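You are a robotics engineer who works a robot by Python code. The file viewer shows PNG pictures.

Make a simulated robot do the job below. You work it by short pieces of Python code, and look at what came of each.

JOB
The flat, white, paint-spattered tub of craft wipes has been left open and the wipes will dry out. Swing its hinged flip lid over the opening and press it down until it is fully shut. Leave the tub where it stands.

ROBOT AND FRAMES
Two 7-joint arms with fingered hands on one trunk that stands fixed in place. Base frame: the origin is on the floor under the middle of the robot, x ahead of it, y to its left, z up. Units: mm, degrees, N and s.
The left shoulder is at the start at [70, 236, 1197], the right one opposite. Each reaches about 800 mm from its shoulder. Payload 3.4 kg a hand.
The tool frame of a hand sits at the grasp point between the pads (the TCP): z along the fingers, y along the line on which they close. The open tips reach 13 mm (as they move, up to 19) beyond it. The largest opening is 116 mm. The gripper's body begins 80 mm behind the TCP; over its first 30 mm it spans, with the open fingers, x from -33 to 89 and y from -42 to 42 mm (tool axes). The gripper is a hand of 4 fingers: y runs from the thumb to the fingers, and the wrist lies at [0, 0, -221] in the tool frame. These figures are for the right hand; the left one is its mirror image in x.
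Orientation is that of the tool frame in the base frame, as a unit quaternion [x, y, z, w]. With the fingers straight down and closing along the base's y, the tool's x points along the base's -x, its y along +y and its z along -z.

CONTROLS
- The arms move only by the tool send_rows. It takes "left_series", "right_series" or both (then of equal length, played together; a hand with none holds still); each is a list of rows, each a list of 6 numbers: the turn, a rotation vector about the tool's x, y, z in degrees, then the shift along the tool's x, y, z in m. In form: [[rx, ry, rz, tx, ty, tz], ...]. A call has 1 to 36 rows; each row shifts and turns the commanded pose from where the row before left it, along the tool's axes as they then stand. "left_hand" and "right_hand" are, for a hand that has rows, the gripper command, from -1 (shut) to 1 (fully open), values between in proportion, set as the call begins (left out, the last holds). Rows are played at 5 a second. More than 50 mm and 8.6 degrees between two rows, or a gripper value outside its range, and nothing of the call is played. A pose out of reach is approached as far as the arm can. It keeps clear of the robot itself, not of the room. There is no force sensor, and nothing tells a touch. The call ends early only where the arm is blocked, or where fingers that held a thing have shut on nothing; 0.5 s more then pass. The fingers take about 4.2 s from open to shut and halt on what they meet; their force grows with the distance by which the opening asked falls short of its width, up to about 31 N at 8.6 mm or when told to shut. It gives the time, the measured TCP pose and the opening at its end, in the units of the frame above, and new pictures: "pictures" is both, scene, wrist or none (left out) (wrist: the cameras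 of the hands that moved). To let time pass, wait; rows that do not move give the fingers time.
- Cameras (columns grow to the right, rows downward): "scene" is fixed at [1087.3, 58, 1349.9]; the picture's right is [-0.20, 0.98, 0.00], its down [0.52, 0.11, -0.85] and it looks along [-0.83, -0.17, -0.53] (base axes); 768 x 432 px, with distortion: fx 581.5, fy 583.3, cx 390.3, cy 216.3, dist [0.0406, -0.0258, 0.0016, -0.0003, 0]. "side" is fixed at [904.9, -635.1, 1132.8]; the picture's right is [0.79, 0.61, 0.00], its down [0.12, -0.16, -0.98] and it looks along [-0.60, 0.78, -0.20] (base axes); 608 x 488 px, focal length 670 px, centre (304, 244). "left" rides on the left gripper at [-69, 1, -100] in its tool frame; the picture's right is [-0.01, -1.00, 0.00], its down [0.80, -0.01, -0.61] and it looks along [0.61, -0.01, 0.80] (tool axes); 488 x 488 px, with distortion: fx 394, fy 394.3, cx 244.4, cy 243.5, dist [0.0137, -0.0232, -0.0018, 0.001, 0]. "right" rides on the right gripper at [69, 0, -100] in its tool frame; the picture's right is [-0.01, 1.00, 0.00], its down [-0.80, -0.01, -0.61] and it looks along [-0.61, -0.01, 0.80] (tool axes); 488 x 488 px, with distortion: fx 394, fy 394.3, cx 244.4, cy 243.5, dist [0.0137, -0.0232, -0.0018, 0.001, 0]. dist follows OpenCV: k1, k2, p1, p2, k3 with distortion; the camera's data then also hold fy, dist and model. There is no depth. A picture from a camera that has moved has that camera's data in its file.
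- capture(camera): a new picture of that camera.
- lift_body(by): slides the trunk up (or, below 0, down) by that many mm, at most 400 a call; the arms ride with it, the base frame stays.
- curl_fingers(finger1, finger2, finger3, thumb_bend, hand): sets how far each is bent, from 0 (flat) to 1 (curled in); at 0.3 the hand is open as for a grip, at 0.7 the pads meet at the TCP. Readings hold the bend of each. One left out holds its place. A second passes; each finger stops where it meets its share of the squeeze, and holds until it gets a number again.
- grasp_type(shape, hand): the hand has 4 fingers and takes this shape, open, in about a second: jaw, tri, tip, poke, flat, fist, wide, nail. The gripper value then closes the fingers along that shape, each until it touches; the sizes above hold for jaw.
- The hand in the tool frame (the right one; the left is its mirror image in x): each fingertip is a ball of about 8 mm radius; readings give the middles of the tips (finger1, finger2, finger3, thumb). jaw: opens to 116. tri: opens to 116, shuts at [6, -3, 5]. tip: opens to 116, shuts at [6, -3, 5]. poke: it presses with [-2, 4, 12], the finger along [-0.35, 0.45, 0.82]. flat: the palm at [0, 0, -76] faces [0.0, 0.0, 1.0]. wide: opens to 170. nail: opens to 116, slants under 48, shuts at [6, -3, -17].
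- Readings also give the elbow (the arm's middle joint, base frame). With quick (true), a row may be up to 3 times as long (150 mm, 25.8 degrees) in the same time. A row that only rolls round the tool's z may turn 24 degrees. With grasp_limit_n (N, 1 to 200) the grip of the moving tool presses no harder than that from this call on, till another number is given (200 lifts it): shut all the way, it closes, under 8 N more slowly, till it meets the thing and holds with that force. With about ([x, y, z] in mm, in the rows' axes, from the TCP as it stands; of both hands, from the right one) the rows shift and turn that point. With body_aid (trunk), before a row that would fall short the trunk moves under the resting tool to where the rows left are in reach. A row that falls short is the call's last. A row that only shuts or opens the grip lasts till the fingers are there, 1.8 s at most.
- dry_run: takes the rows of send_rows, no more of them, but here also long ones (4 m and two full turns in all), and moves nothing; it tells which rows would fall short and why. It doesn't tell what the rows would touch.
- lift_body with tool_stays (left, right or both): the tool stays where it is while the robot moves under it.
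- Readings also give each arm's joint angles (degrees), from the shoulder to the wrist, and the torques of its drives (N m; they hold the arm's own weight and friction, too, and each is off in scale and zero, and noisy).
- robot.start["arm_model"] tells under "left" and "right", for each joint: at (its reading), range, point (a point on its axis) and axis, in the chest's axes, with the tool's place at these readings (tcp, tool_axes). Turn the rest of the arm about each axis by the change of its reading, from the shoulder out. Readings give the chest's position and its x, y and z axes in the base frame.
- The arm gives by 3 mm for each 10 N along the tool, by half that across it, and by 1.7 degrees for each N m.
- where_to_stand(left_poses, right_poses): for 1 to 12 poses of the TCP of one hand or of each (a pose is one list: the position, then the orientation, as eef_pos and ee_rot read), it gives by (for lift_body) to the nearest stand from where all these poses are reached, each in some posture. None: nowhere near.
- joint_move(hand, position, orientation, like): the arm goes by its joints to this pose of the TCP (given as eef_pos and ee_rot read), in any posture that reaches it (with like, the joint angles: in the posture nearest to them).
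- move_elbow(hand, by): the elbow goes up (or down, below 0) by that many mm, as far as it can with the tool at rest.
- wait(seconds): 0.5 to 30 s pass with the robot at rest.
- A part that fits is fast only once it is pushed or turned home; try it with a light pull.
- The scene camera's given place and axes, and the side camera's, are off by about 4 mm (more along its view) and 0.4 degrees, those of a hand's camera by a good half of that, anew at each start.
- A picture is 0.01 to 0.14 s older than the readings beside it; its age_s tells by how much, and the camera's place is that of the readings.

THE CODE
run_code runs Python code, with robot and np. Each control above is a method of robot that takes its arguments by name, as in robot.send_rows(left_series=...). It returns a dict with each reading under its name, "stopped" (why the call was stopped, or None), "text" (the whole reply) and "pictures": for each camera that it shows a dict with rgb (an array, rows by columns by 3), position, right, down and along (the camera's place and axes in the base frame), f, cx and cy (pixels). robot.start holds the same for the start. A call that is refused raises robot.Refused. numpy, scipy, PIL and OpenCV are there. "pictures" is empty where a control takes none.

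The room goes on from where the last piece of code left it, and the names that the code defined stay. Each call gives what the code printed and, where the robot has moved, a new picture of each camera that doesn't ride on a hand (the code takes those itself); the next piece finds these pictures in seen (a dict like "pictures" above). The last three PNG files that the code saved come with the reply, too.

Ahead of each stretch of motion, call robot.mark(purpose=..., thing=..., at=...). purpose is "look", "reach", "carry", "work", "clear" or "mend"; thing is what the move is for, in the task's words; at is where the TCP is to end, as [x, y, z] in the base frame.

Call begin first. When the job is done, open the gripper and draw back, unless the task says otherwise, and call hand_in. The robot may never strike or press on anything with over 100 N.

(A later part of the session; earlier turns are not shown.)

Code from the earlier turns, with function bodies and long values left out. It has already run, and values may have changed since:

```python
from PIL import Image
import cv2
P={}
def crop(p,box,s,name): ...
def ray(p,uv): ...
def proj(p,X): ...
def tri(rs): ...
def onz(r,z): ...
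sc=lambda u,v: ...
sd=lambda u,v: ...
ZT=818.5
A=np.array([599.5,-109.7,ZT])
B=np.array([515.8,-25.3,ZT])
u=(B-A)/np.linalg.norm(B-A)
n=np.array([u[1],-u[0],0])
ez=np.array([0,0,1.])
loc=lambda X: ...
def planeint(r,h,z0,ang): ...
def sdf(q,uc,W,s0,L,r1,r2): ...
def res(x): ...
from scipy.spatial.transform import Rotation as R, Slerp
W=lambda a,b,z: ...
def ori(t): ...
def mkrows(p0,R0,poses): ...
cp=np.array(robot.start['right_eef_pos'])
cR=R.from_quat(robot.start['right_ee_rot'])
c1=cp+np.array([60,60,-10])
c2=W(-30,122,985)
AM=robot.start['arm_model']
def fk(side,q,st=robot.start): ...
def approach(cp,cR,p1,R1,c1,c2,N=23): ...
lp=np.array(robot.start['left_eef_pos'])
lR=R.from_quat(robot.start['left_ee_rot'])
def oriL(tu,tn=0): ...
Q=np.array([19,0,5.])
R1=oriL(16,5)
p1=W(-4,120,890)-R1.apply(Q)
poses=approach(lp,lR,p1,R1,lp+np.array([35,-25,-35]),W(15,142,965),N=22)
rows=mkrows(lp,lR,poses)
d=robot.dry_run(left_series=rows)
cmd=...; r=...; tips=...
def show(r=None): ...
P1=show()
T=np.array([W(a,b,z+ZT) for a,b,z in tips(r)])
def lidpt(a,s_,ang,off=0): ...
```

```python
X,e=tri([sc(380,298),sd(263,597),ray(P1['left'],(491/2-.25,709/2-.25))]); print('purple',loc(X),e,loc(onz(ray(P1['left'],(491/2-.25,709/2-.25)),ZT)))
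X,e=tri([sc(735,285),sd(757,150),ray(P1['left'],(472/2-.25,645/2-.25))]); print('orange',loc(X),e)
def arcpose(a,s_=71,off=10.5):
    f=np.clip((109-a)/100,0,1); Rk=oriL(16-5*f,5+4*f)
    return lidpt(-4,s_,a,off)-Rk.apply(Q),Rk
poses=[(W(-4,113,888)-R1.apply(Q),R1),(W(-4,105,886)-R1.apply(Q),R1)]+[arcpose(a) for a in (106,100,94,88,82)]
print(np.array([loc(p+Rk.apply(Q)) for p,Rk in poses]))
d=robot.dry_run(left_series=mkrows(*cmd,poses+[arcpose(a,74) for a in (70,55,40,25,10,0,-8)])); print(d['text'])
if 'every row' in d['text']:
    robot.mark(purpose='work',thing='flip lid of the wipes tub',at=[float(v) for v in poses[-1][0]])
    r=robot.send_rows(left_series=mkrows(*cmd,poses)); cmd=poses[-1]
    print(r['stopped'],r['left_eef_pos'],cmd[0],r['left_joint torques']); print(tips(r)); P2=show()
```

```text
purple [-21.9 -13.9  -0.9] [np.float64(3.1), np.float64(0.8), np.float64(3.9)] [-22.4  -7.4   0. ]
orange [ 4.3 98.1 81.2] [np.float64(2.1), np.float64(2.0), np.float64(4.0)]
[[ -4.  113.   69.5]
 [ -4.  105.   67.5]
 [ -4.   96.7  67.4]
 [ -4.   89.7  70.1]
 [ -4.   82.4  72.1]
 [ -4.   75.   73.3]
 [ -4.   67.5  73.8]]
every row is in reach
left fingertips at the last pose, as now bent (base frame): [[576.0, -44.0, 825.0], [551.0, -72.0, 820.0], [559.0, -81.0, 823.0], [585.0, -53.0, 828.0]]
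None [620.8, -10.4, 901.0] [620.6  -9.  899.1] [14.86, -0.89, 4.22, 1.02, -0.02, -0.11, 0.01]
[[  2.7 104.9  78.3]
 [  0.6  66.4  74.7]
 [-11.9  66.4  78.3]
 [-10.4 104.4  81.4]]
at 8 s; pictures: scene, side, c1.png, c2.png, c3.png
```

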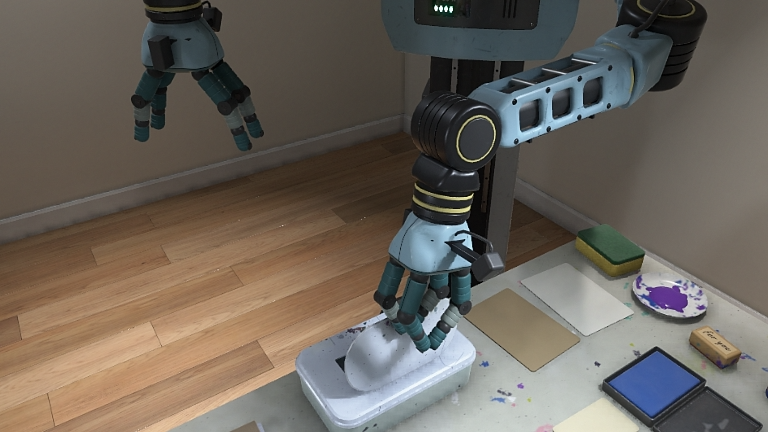

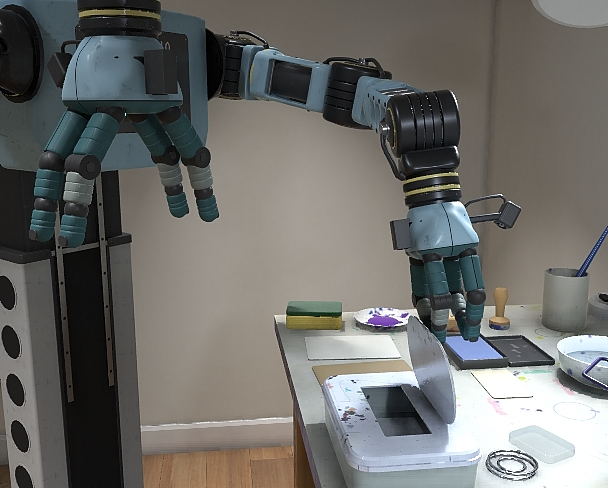

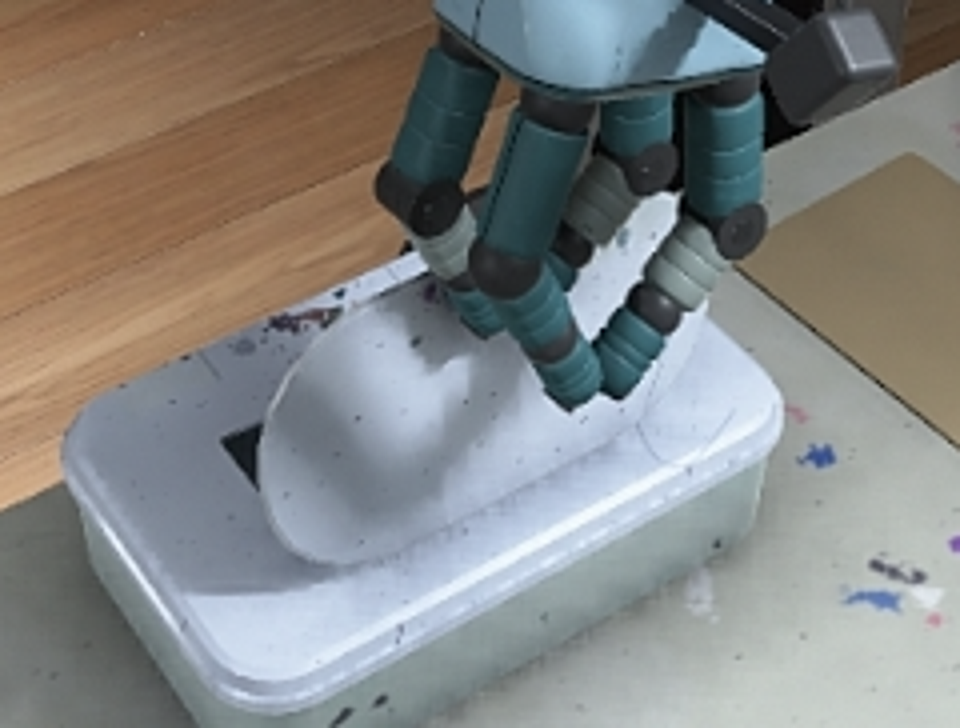

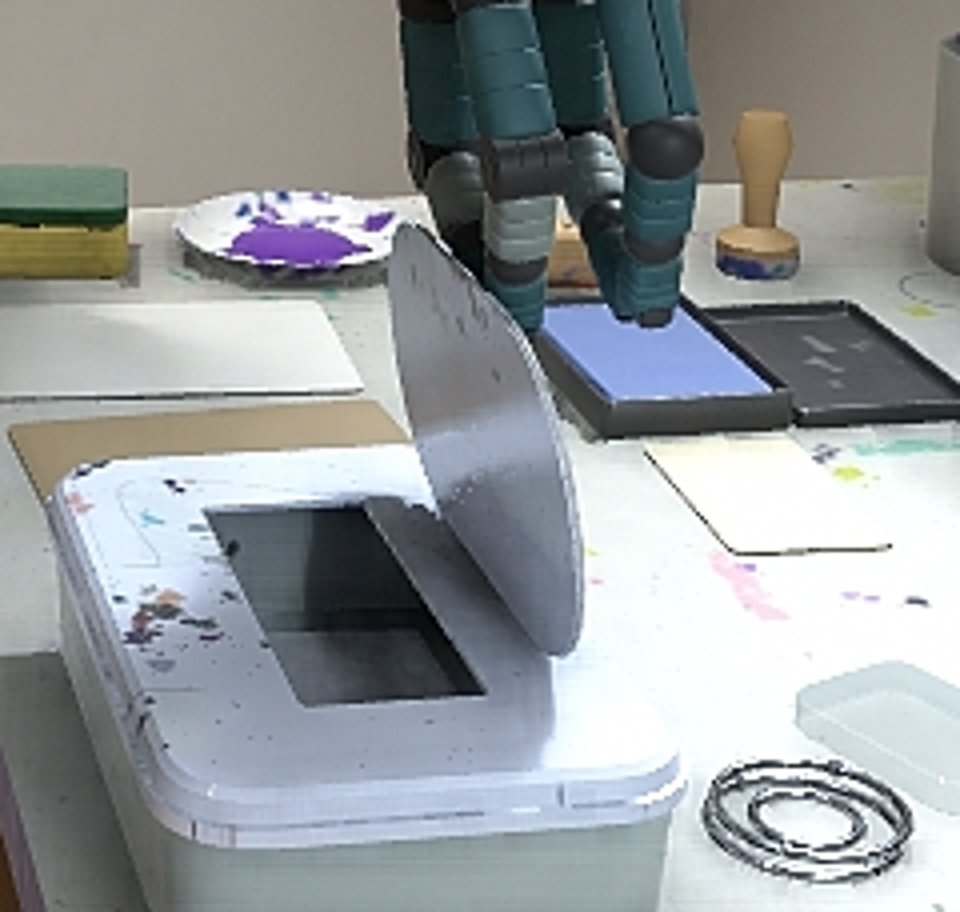

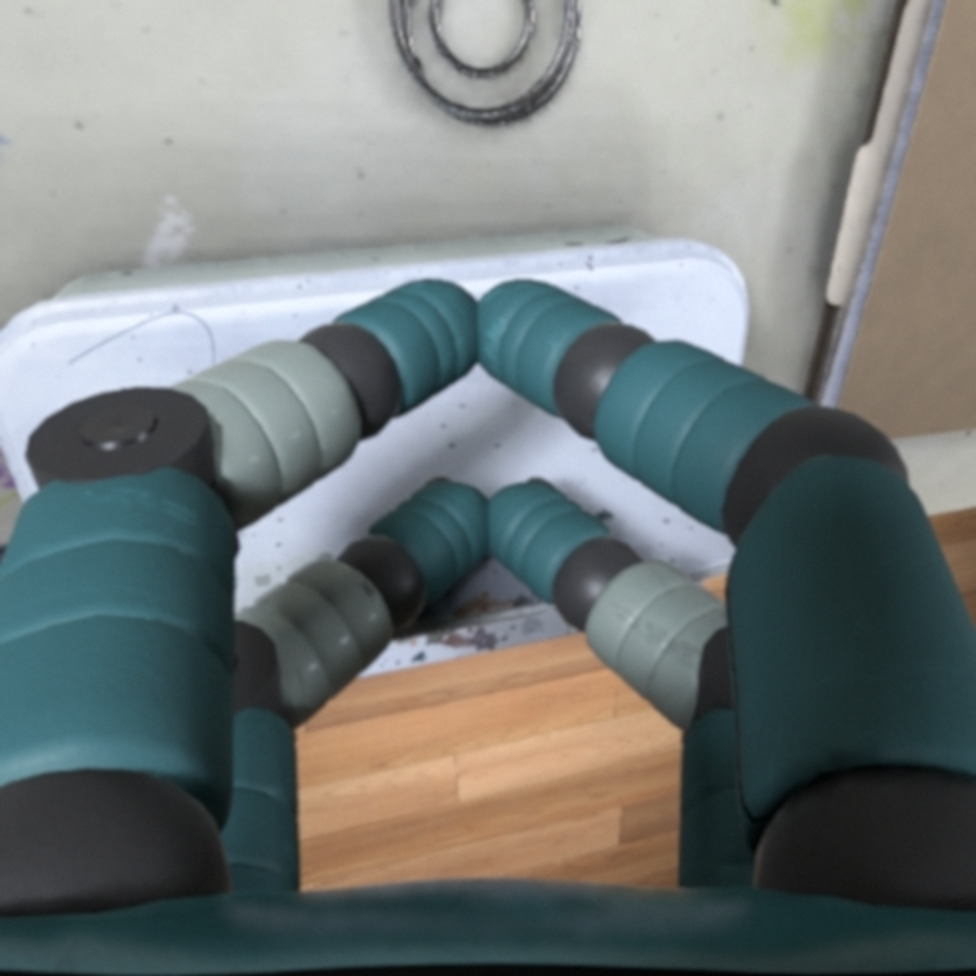

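```python
angs=[76,69,62,55,48,41,34,27,20,14,9,5,3]
poses=[arcpose(a,71+3*(82-a)/79) for a in angs]
robot.mark(purpose='work',thing='flip lid of the wipes tub',at=[float(v) for v in poses[-1][0]])
r=robot.send_rows(left_series=mkrows(*cmd,poses)); cmd=poses[-1]
print(r['stopped'],r['left_eef_pos'],cmd[0],r['left_joint torques'],r['left_joint angles'],r['left_fingertips']); print(tips(r)); P3=show(); r3=r
```

```text
None [567.8, -61.9, 844.7] [568.1 -61.5 842.7] [13.35, -0.8, 3.71, 1.47, -0.23, -0.15, 0.09] [74.6, -5.0, -93.6, 51.6, -112.7, 70.1, 15.4] [[-19.3, 7.9, 4.4], [19.4, 5.9, 4.4], [19.0, -7.1, 4.1], [-19.1, -5.5, 4.7]]
[[  3.8  31.1  23.4]
 [  1.7  -7.2  17.8]
 [-11.   -7.2  20.7]
 [ -9.4  30.6  25.6]]
at 11 s; pictures: scene, side, c1.png, c2.png, c3.png
```

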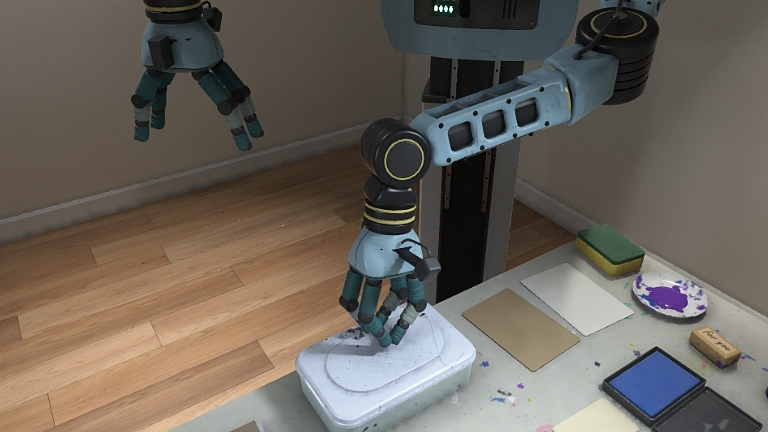

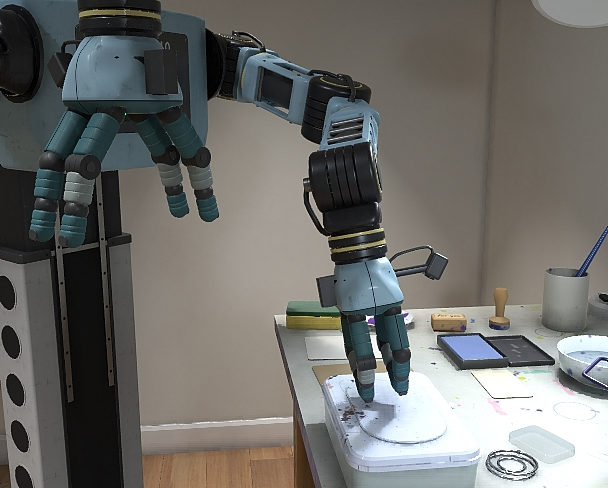

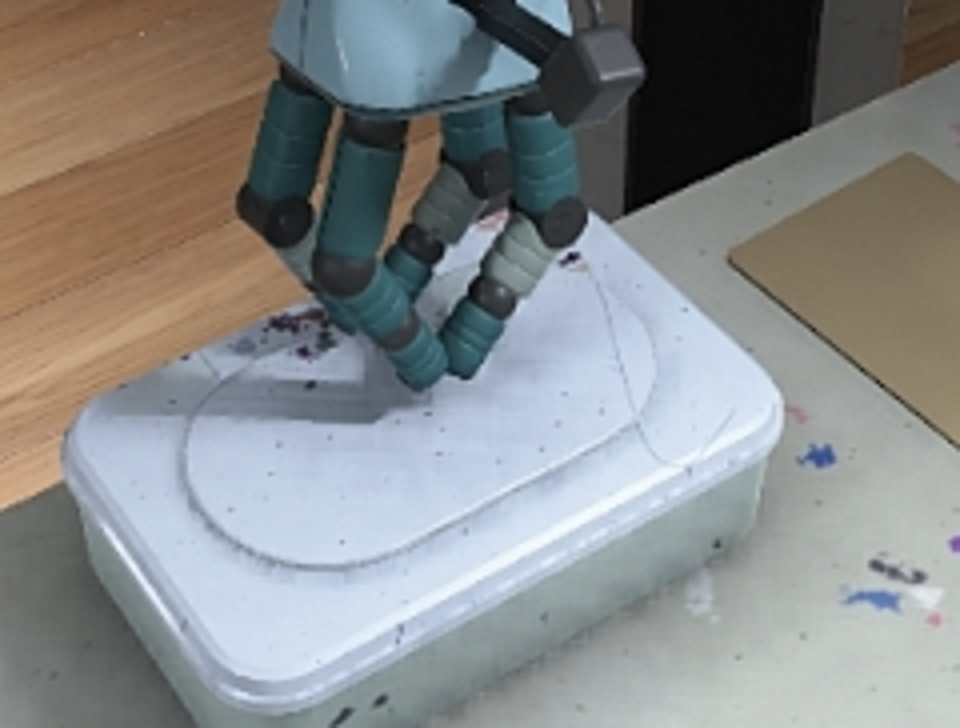

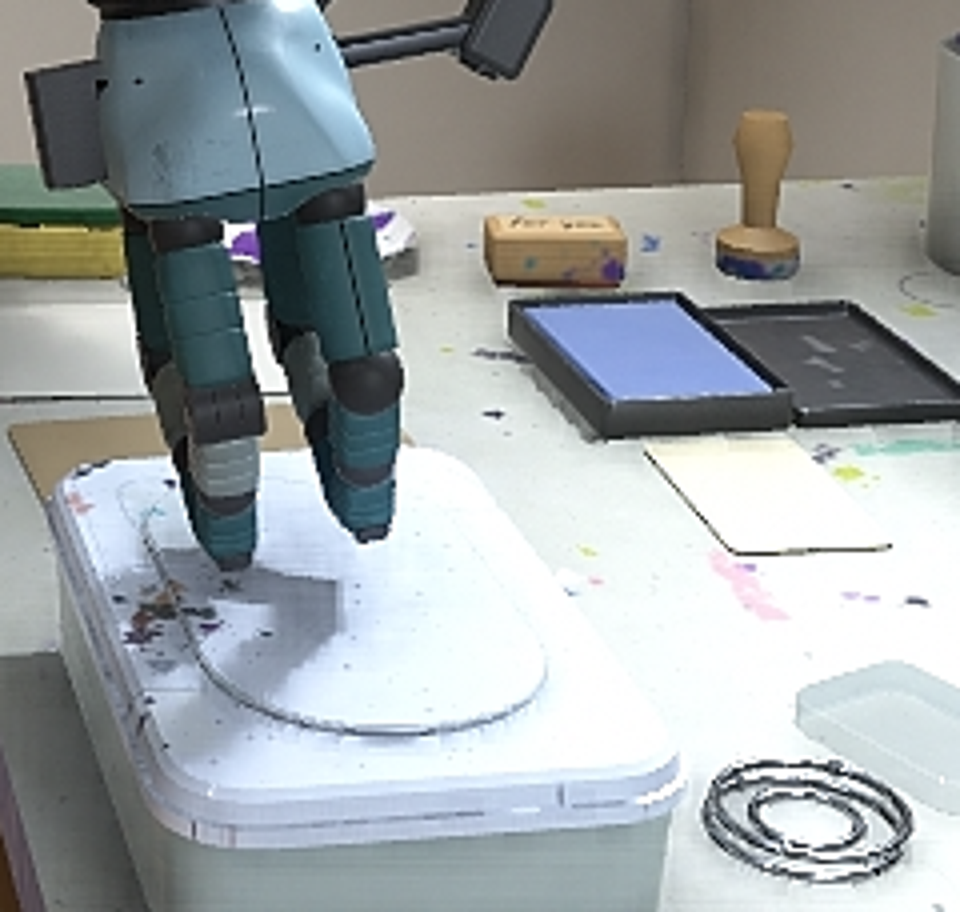

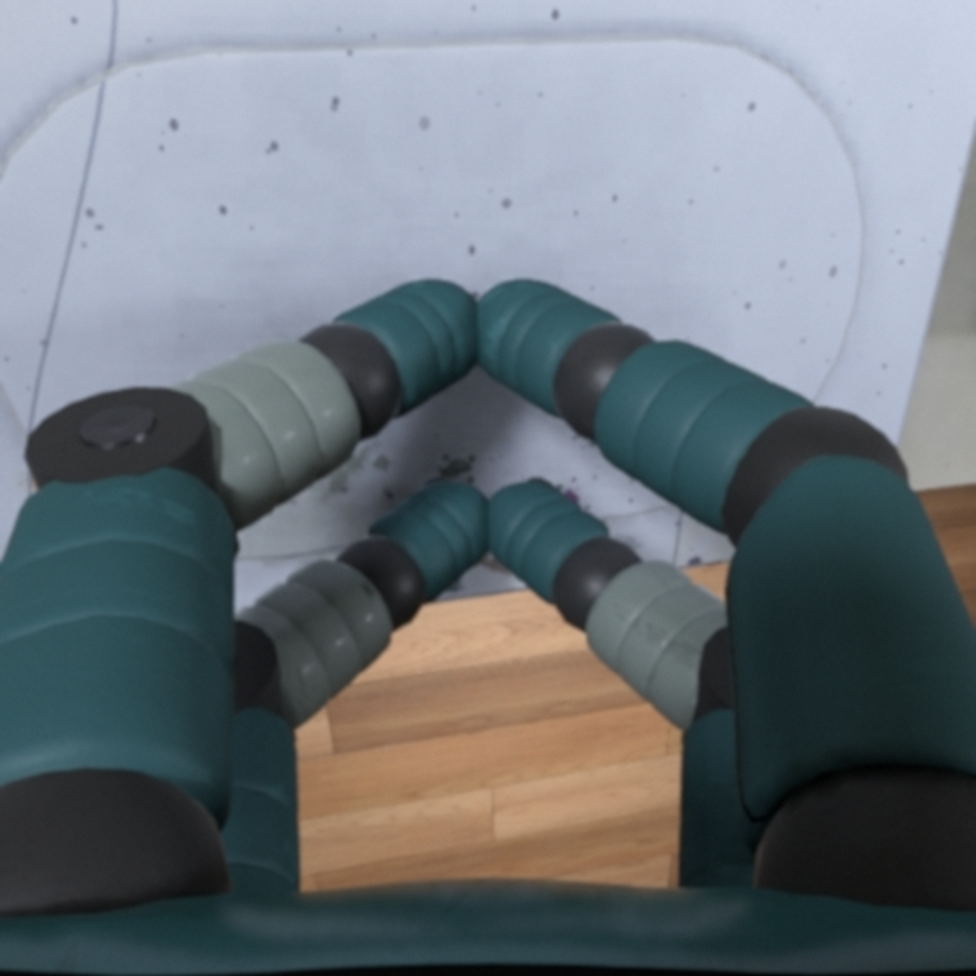

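```python
def force(r,r0):
    q=np.array(r['left_joint angles']); Jm=[]
    f=lambda q:(lambda o:o[0]+o[1]@Q)(fk('left',q,r))
    for i in range(7):
        dq=np.zeros(7);dq[i]=.1; Jm.append((f(q+dq)-f(q))/np.radians(.1)/1000)
    dt=np.array(r['left_joint torques'])-np.array(r0['left_joint torques'])
    return -np.linalg.lstsq(np.array(Jm),dt,rcond=None)[0]
def avg(c,k=6): return np.mean([robot.capture(camera=c)['pictures'][c]['rgb'].astype(float) for _ in range(k)],0)
S3=avg('side'); C3=avg('scene')
base=cmd
poses=[(base[0]-ez*dz,base[1]) for dz in (3,6,8,10,12)]
robot.mark(purpose='work',thing='flip lid of the wipes tub',at=[float(v) for v in poses[-1][0]])
r=robot.send_rows(left_series=mkrows(*cmd,poses)); cmd=poses[-1]
print(r['stopped'],r['left_eef_pos'],cmd[0],r['left_joint torques'],r['left_fingertips']); print(tips(r),force(r,r3))
S4=avg('side'); P4=show(); r4=r
def cmp(ims,box=(325,385,455,455),s=7,name='c1.png'):
    Image.fromarray(np.vstack([cv2.resize(np.clip(i[box[1]:box[3],box[0]:box[2]],0,255).astype(np.uint8),None,fx=s,fy=s,interpolation=cv2.INTER_CUBIC) for i in ims])).save(name)
cmp([S3,S4])
```

```text
None [567.4, -60.2, 834.2] [568.1 -61.5 830.7] [8.91, -2.47, 2.55, 1.12, 0.29, -0.51, 0.06] [[-19.3, 7.9, 4.4], [19.1, 4.1, 2.2], [18.7, -8.2, 3.9], [-19.1, -5.5, 4.7]]
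[[  5.2  32.   12.8]
 [  1.9  -6.4   9.9]
 [-10.5  -6.1  10.6]
 [ -8.   31.5  15.1]] [-1.8  4.8 10.3]
at 12 s; pictures: scene, side, c2.png, c3.png, c1.png
```

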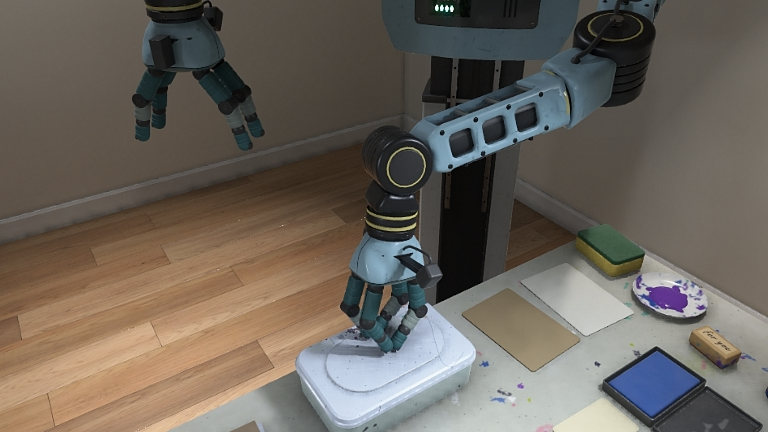

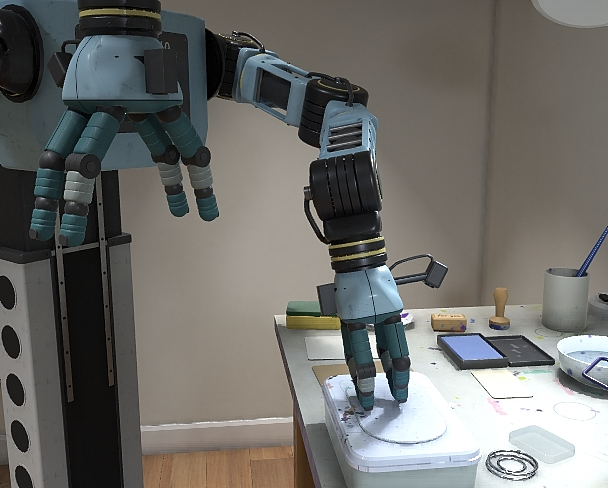

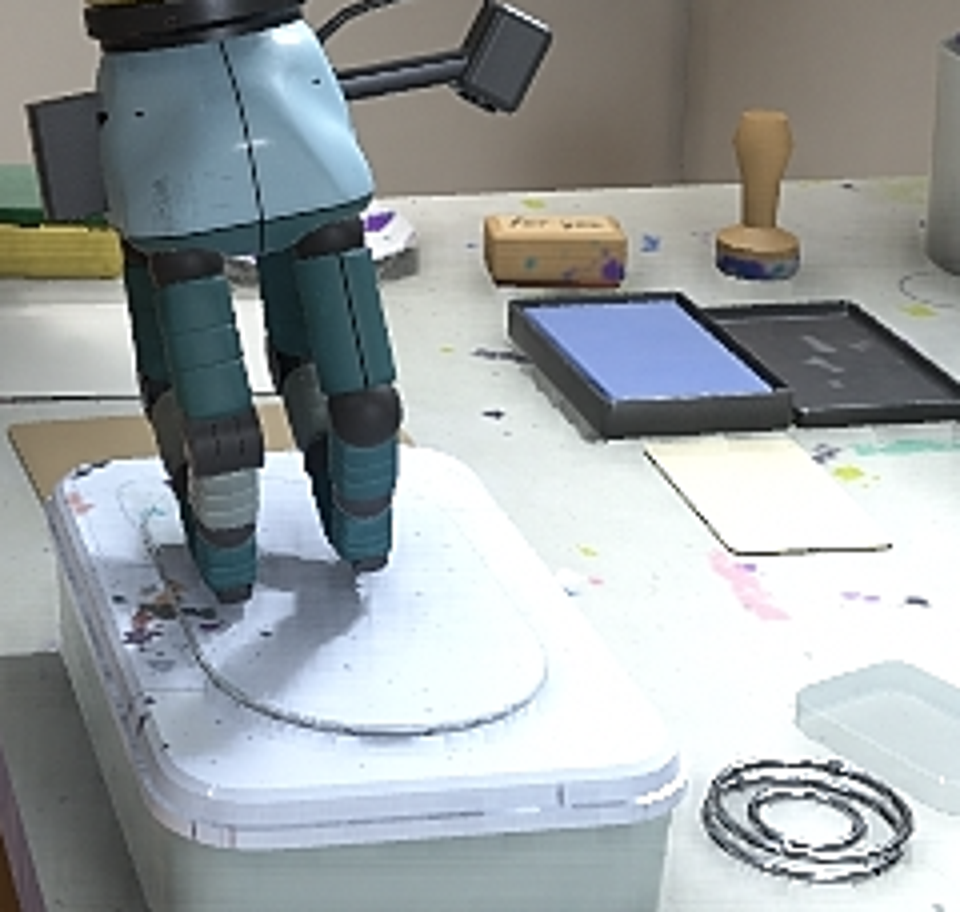

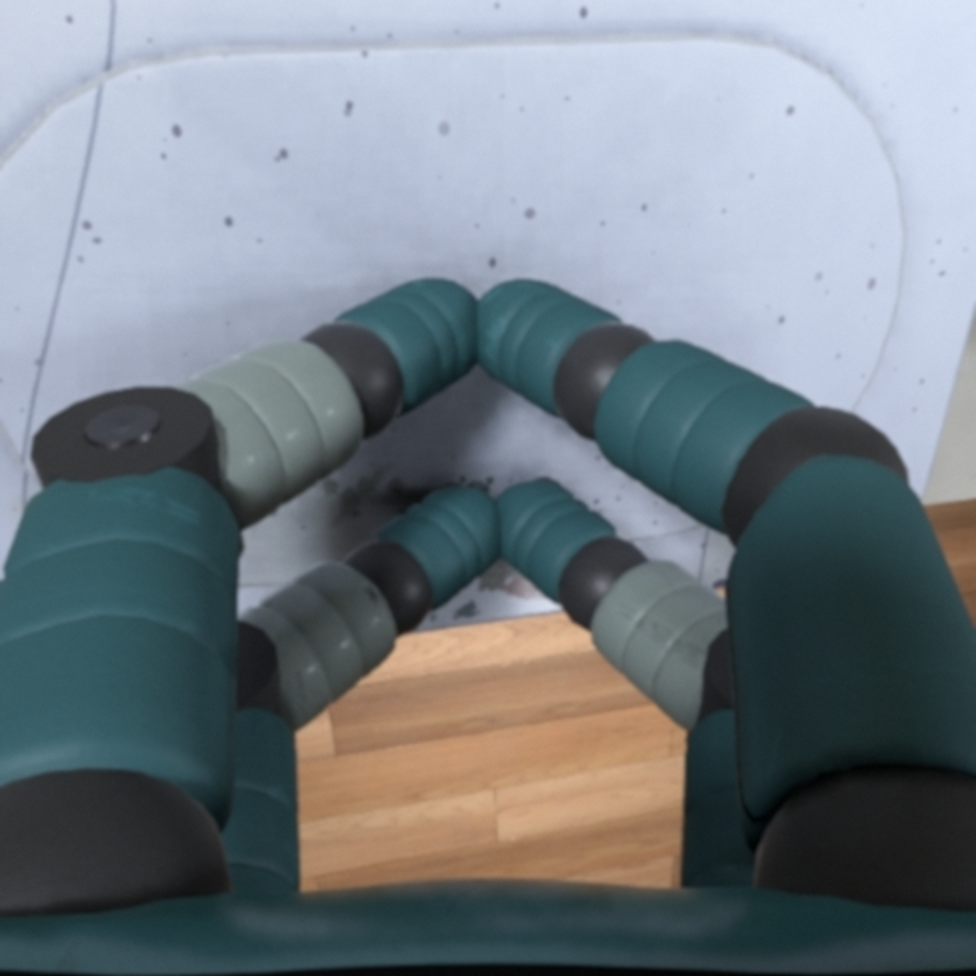

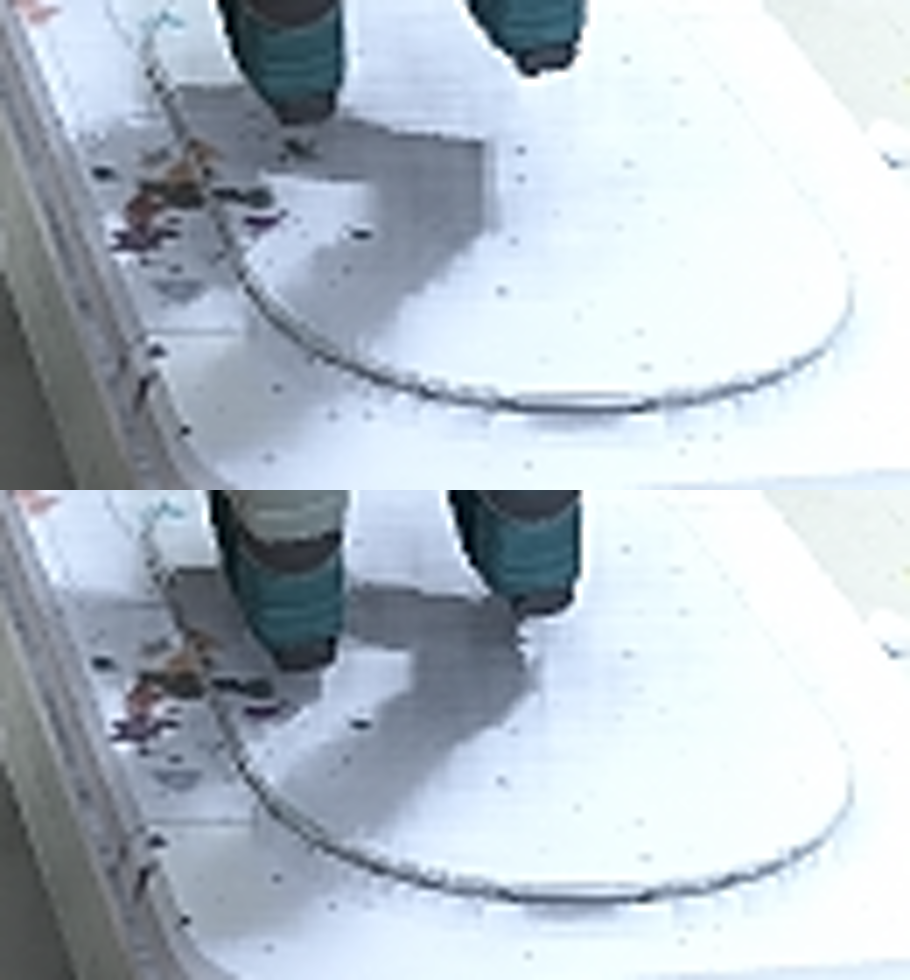

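```python
Rp=oriL(10,11); q0=cmd[0]+cmd[1].apply(Q)
sl=Slerp([0,1],R.concatenate([cmd[1],Rp]))
poses=[(q0-ez*6.5*t-sl(t).apply(Q),sl(t)) for t in (.33,.67,1)]
robot.mark(purpose='work',thing='flip lid of the wipes tub',at=[float(v) for v in poses[-1][0]])
r=robot.send_rows(left_series=mkrows(*cmd,poses)); cmd=poses[-1]
print(r['stopped'],r['left_eef_pos'],cmd[0],r['left_joint torques'],r['left_fingertips']); print(tips(r),force(r,r3))
S5=avg('side'); P5=show(); r5=r
cmp([P['side']['rgb'],S3,S5],box=(325,400,455,450))
```

```text
None [566.0, -61.1, 835.0] [567.9 -61.7 824.8] [3.83, -1.61, -0.31, 0.84, 0.59, -0.19, 0.06] [[-19.3, 7.9, 4.4], [19.2, 4.1, 0.4], [19.4, -7.9, 3.3], [-19.1, -5.5, 4.7]]
[[ 5.7 30.4 14.4]
 [ 2.6 -8.2 11.9]
 [-9.7 -8.3 11.1]
 [-7.5 29.9 16.4]] [-1.5  4.4 20.9]
at 13 s; pictures: scene, side, c2.png, c3.png, c1.png
```

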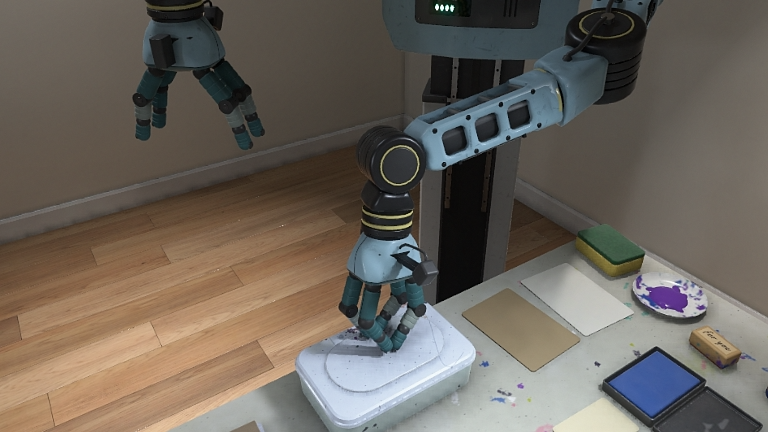

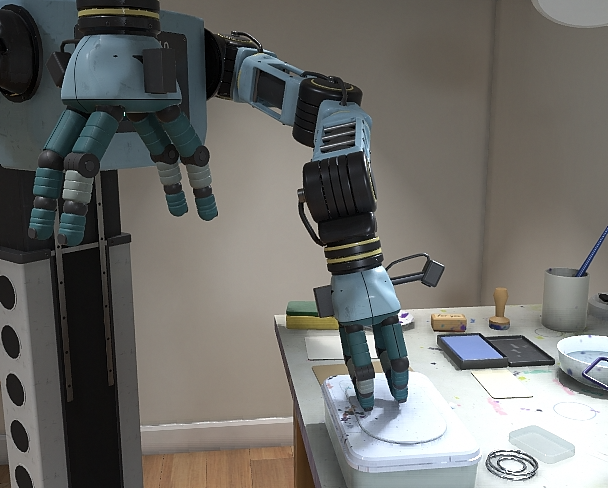

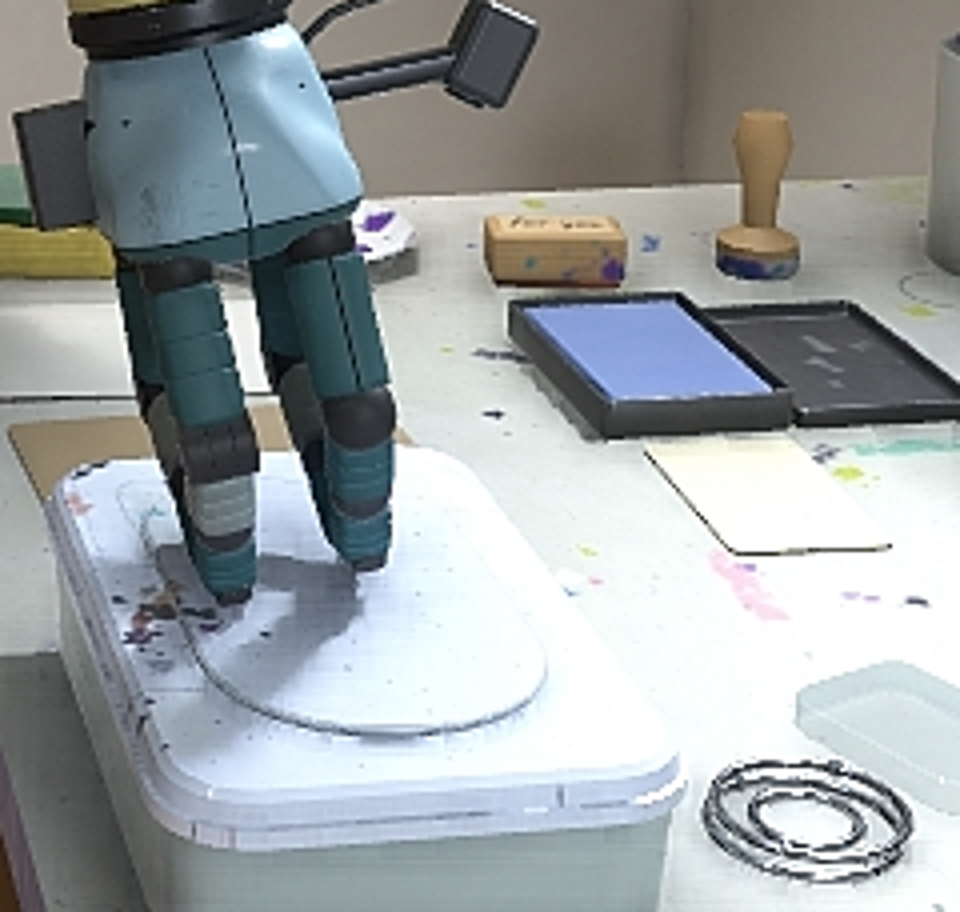

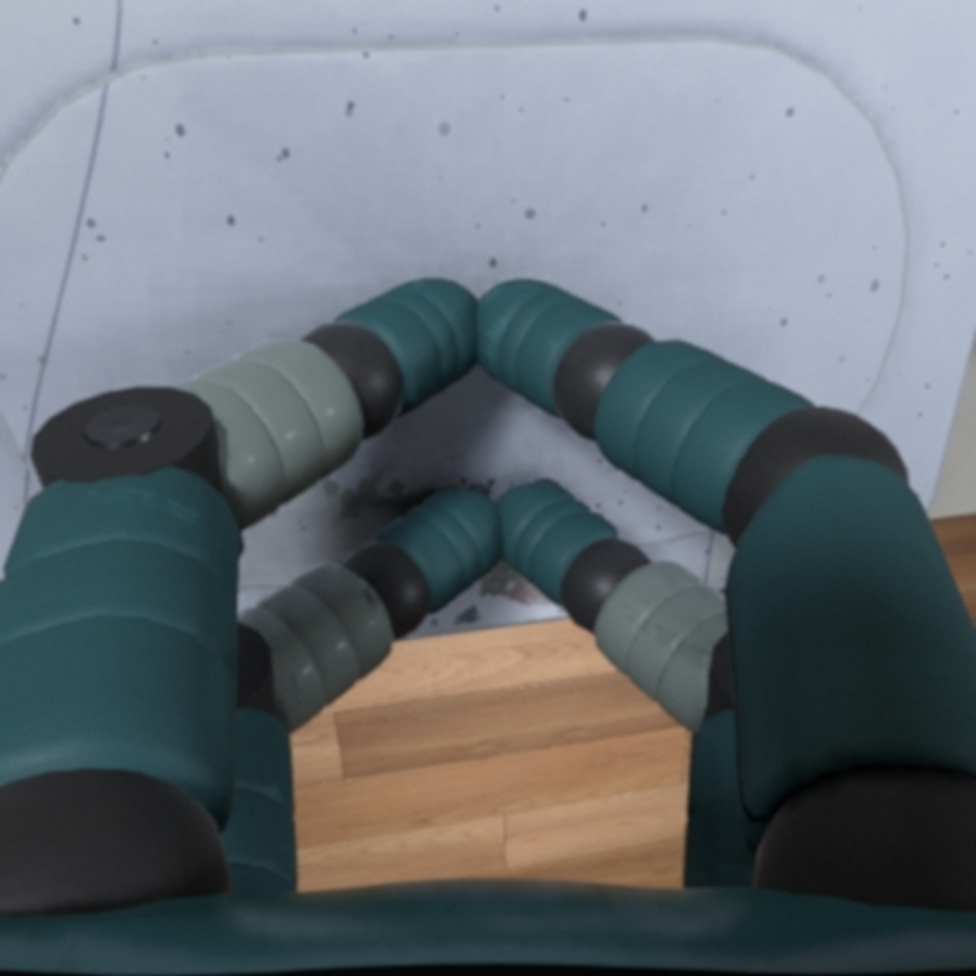

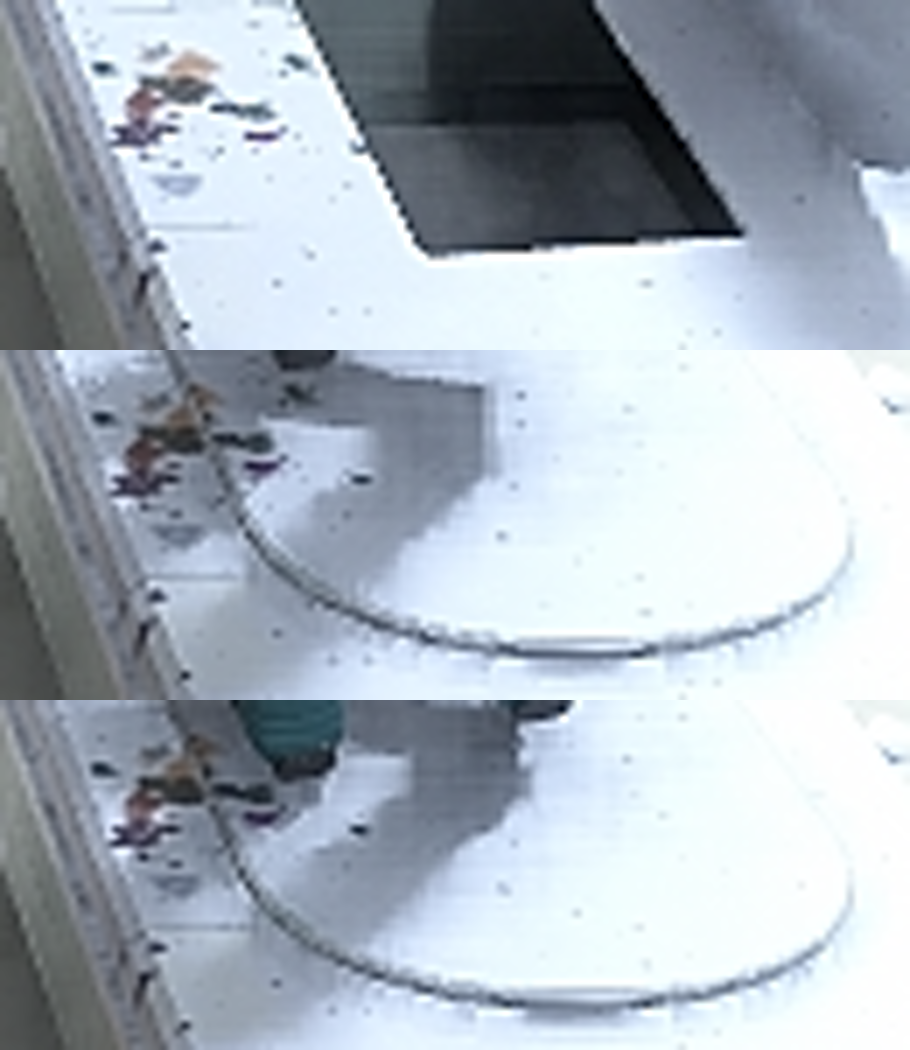

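```python
b=cmd; end=b[0]+ez*150+u*50-n*10
robot.mark(purpose='clear',thing='flip lid of the wipes tub',at=[float(v) for v in end])
pa=[(b[0]+ez*dz,b[1]) for dz in (8,19,32)]
ts=np.linspace(0,1,17)[1:]; ts=1-(1-ts)**1.5
pb=[(pa[-1][0]+ez*118*t+(u*50-n*10)*t*t,b[1]) for t in ts]
print(robot.dry_run(left_series=mkrows(*cmd,pa+pb))['text'])
r=robot.send_rows(left_series=mkrows(*cmd,pa)); cmd=pa[-1]
r=robot.send_rows(left_series=mkrows(*cmd,pb),left_hand=1); cmd=pb[-1]
print(r['stopped'],r['left_eef_pos'],r['left_gripper_width'])
S6=avg('side'); P6=show()
cmp([P['side']['rgb'],S5,S6],box=(325,400,455,450),name='c2.png')
```

```text
every row is in reach
left fingertips at the last pose, as now bent (base frame): [[534.0, -14.0, 973.0], [509.0, -44.0, 969.0], [518.0, -52.0, 969.0], [542.0, -24.0, 975.0]]
None [525.5, -33.0, 975.2] 115.9
at 19 s; pictures: scene, side, c1.png, c3.png, c2.png
```

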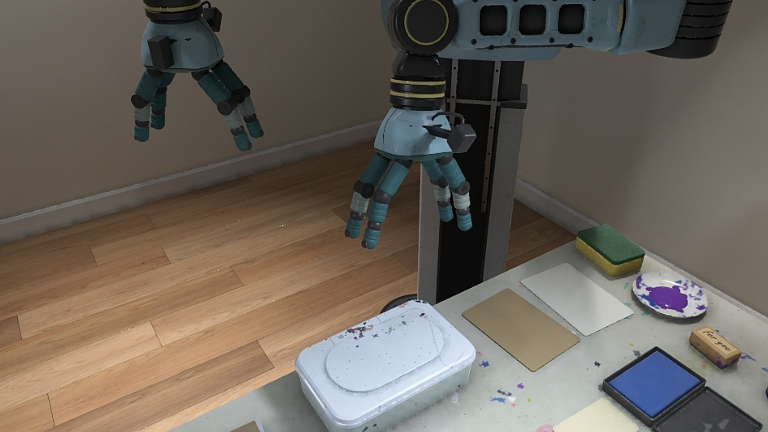

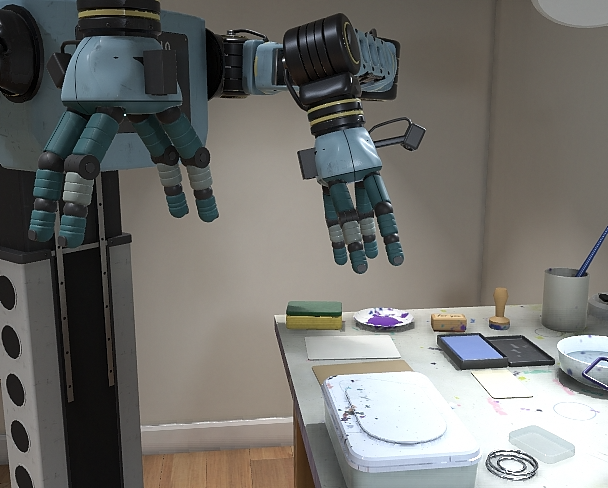

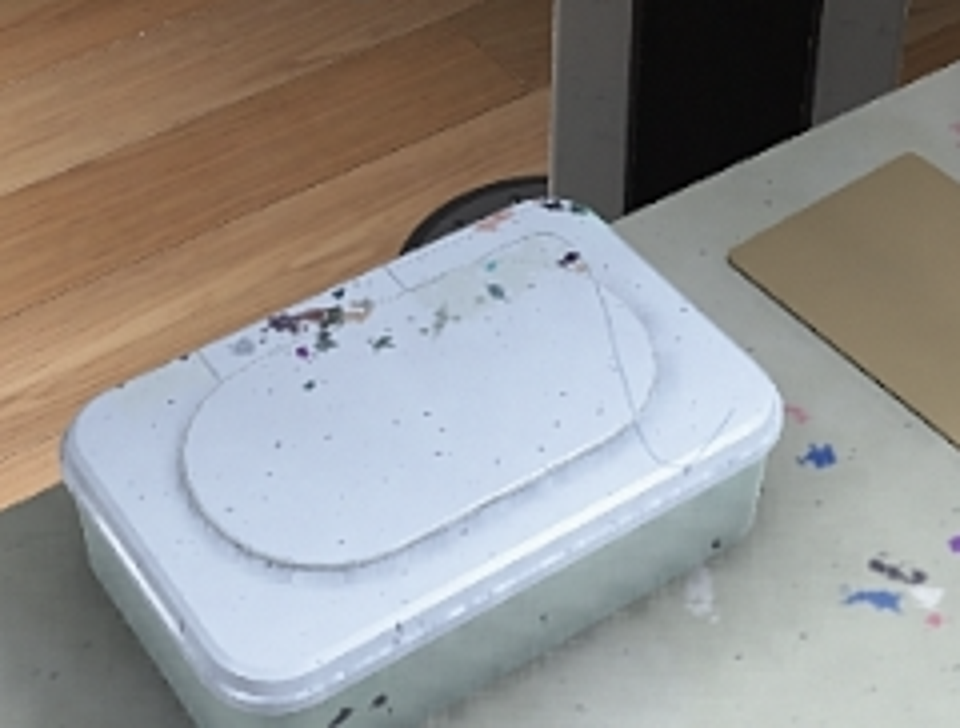

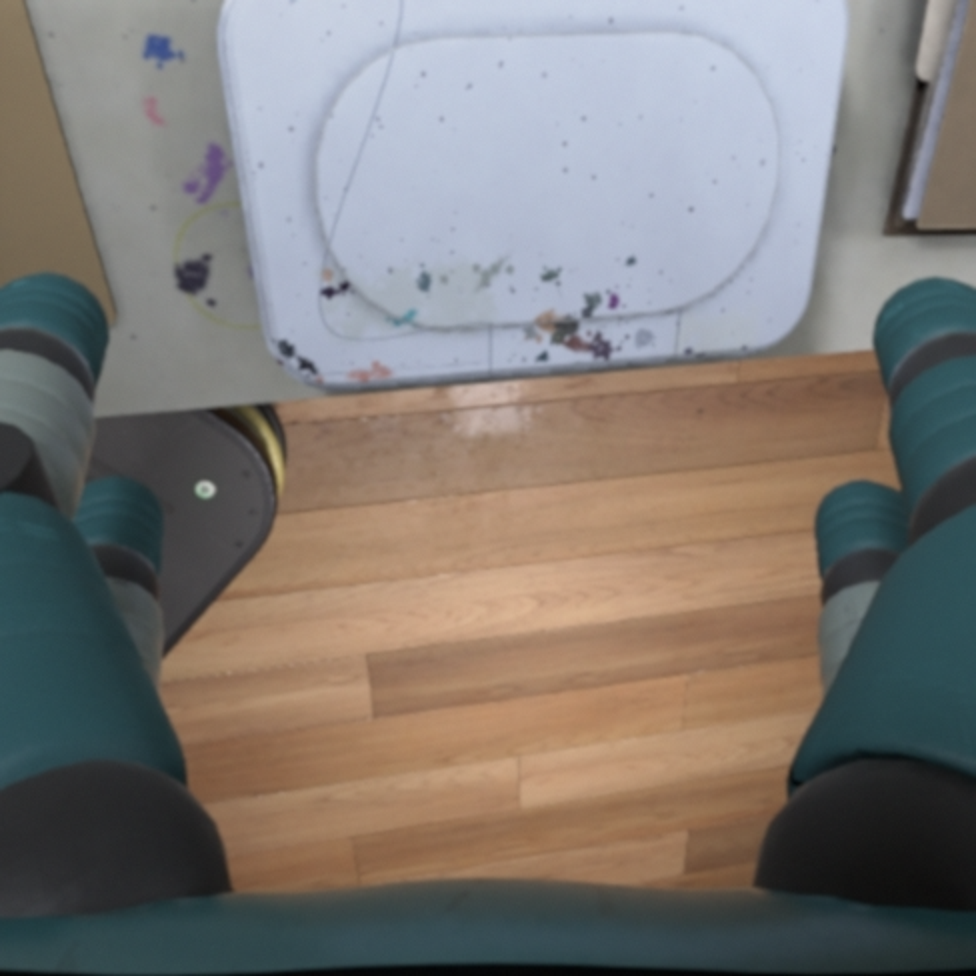

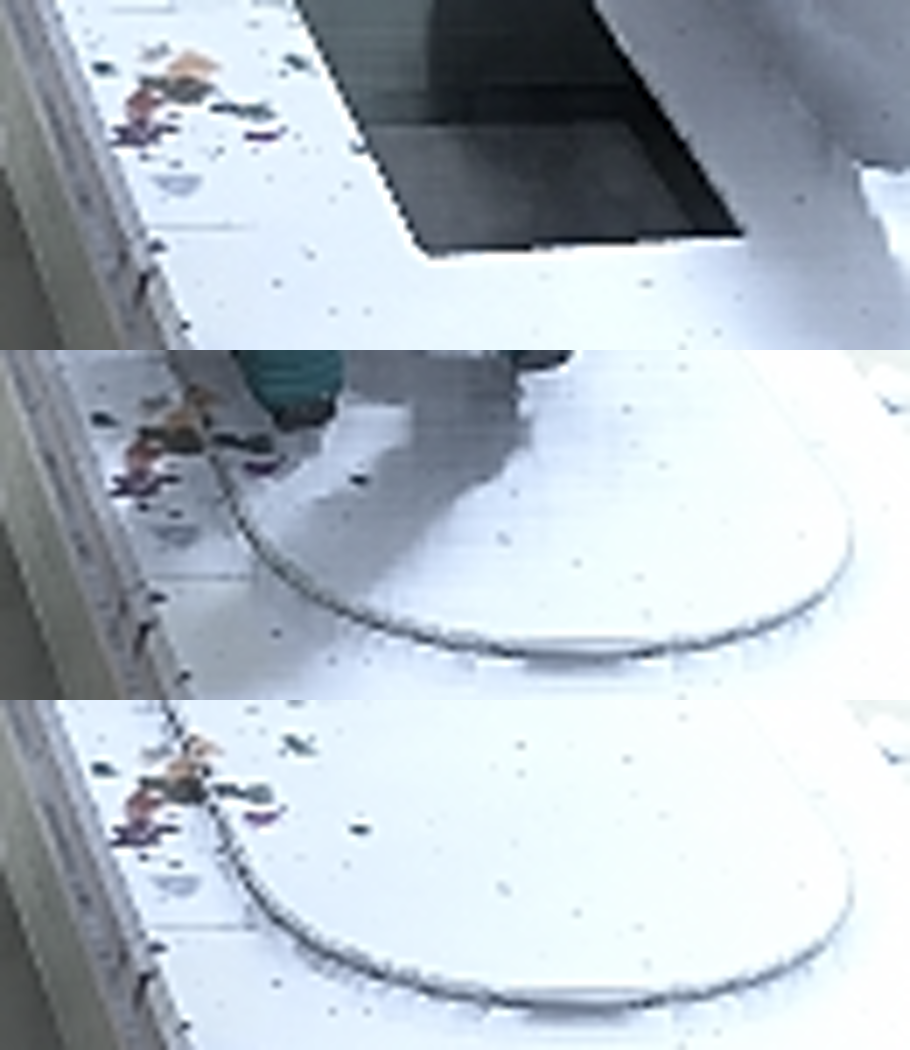

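Request:
hand_in()

```text
Handed in.
```

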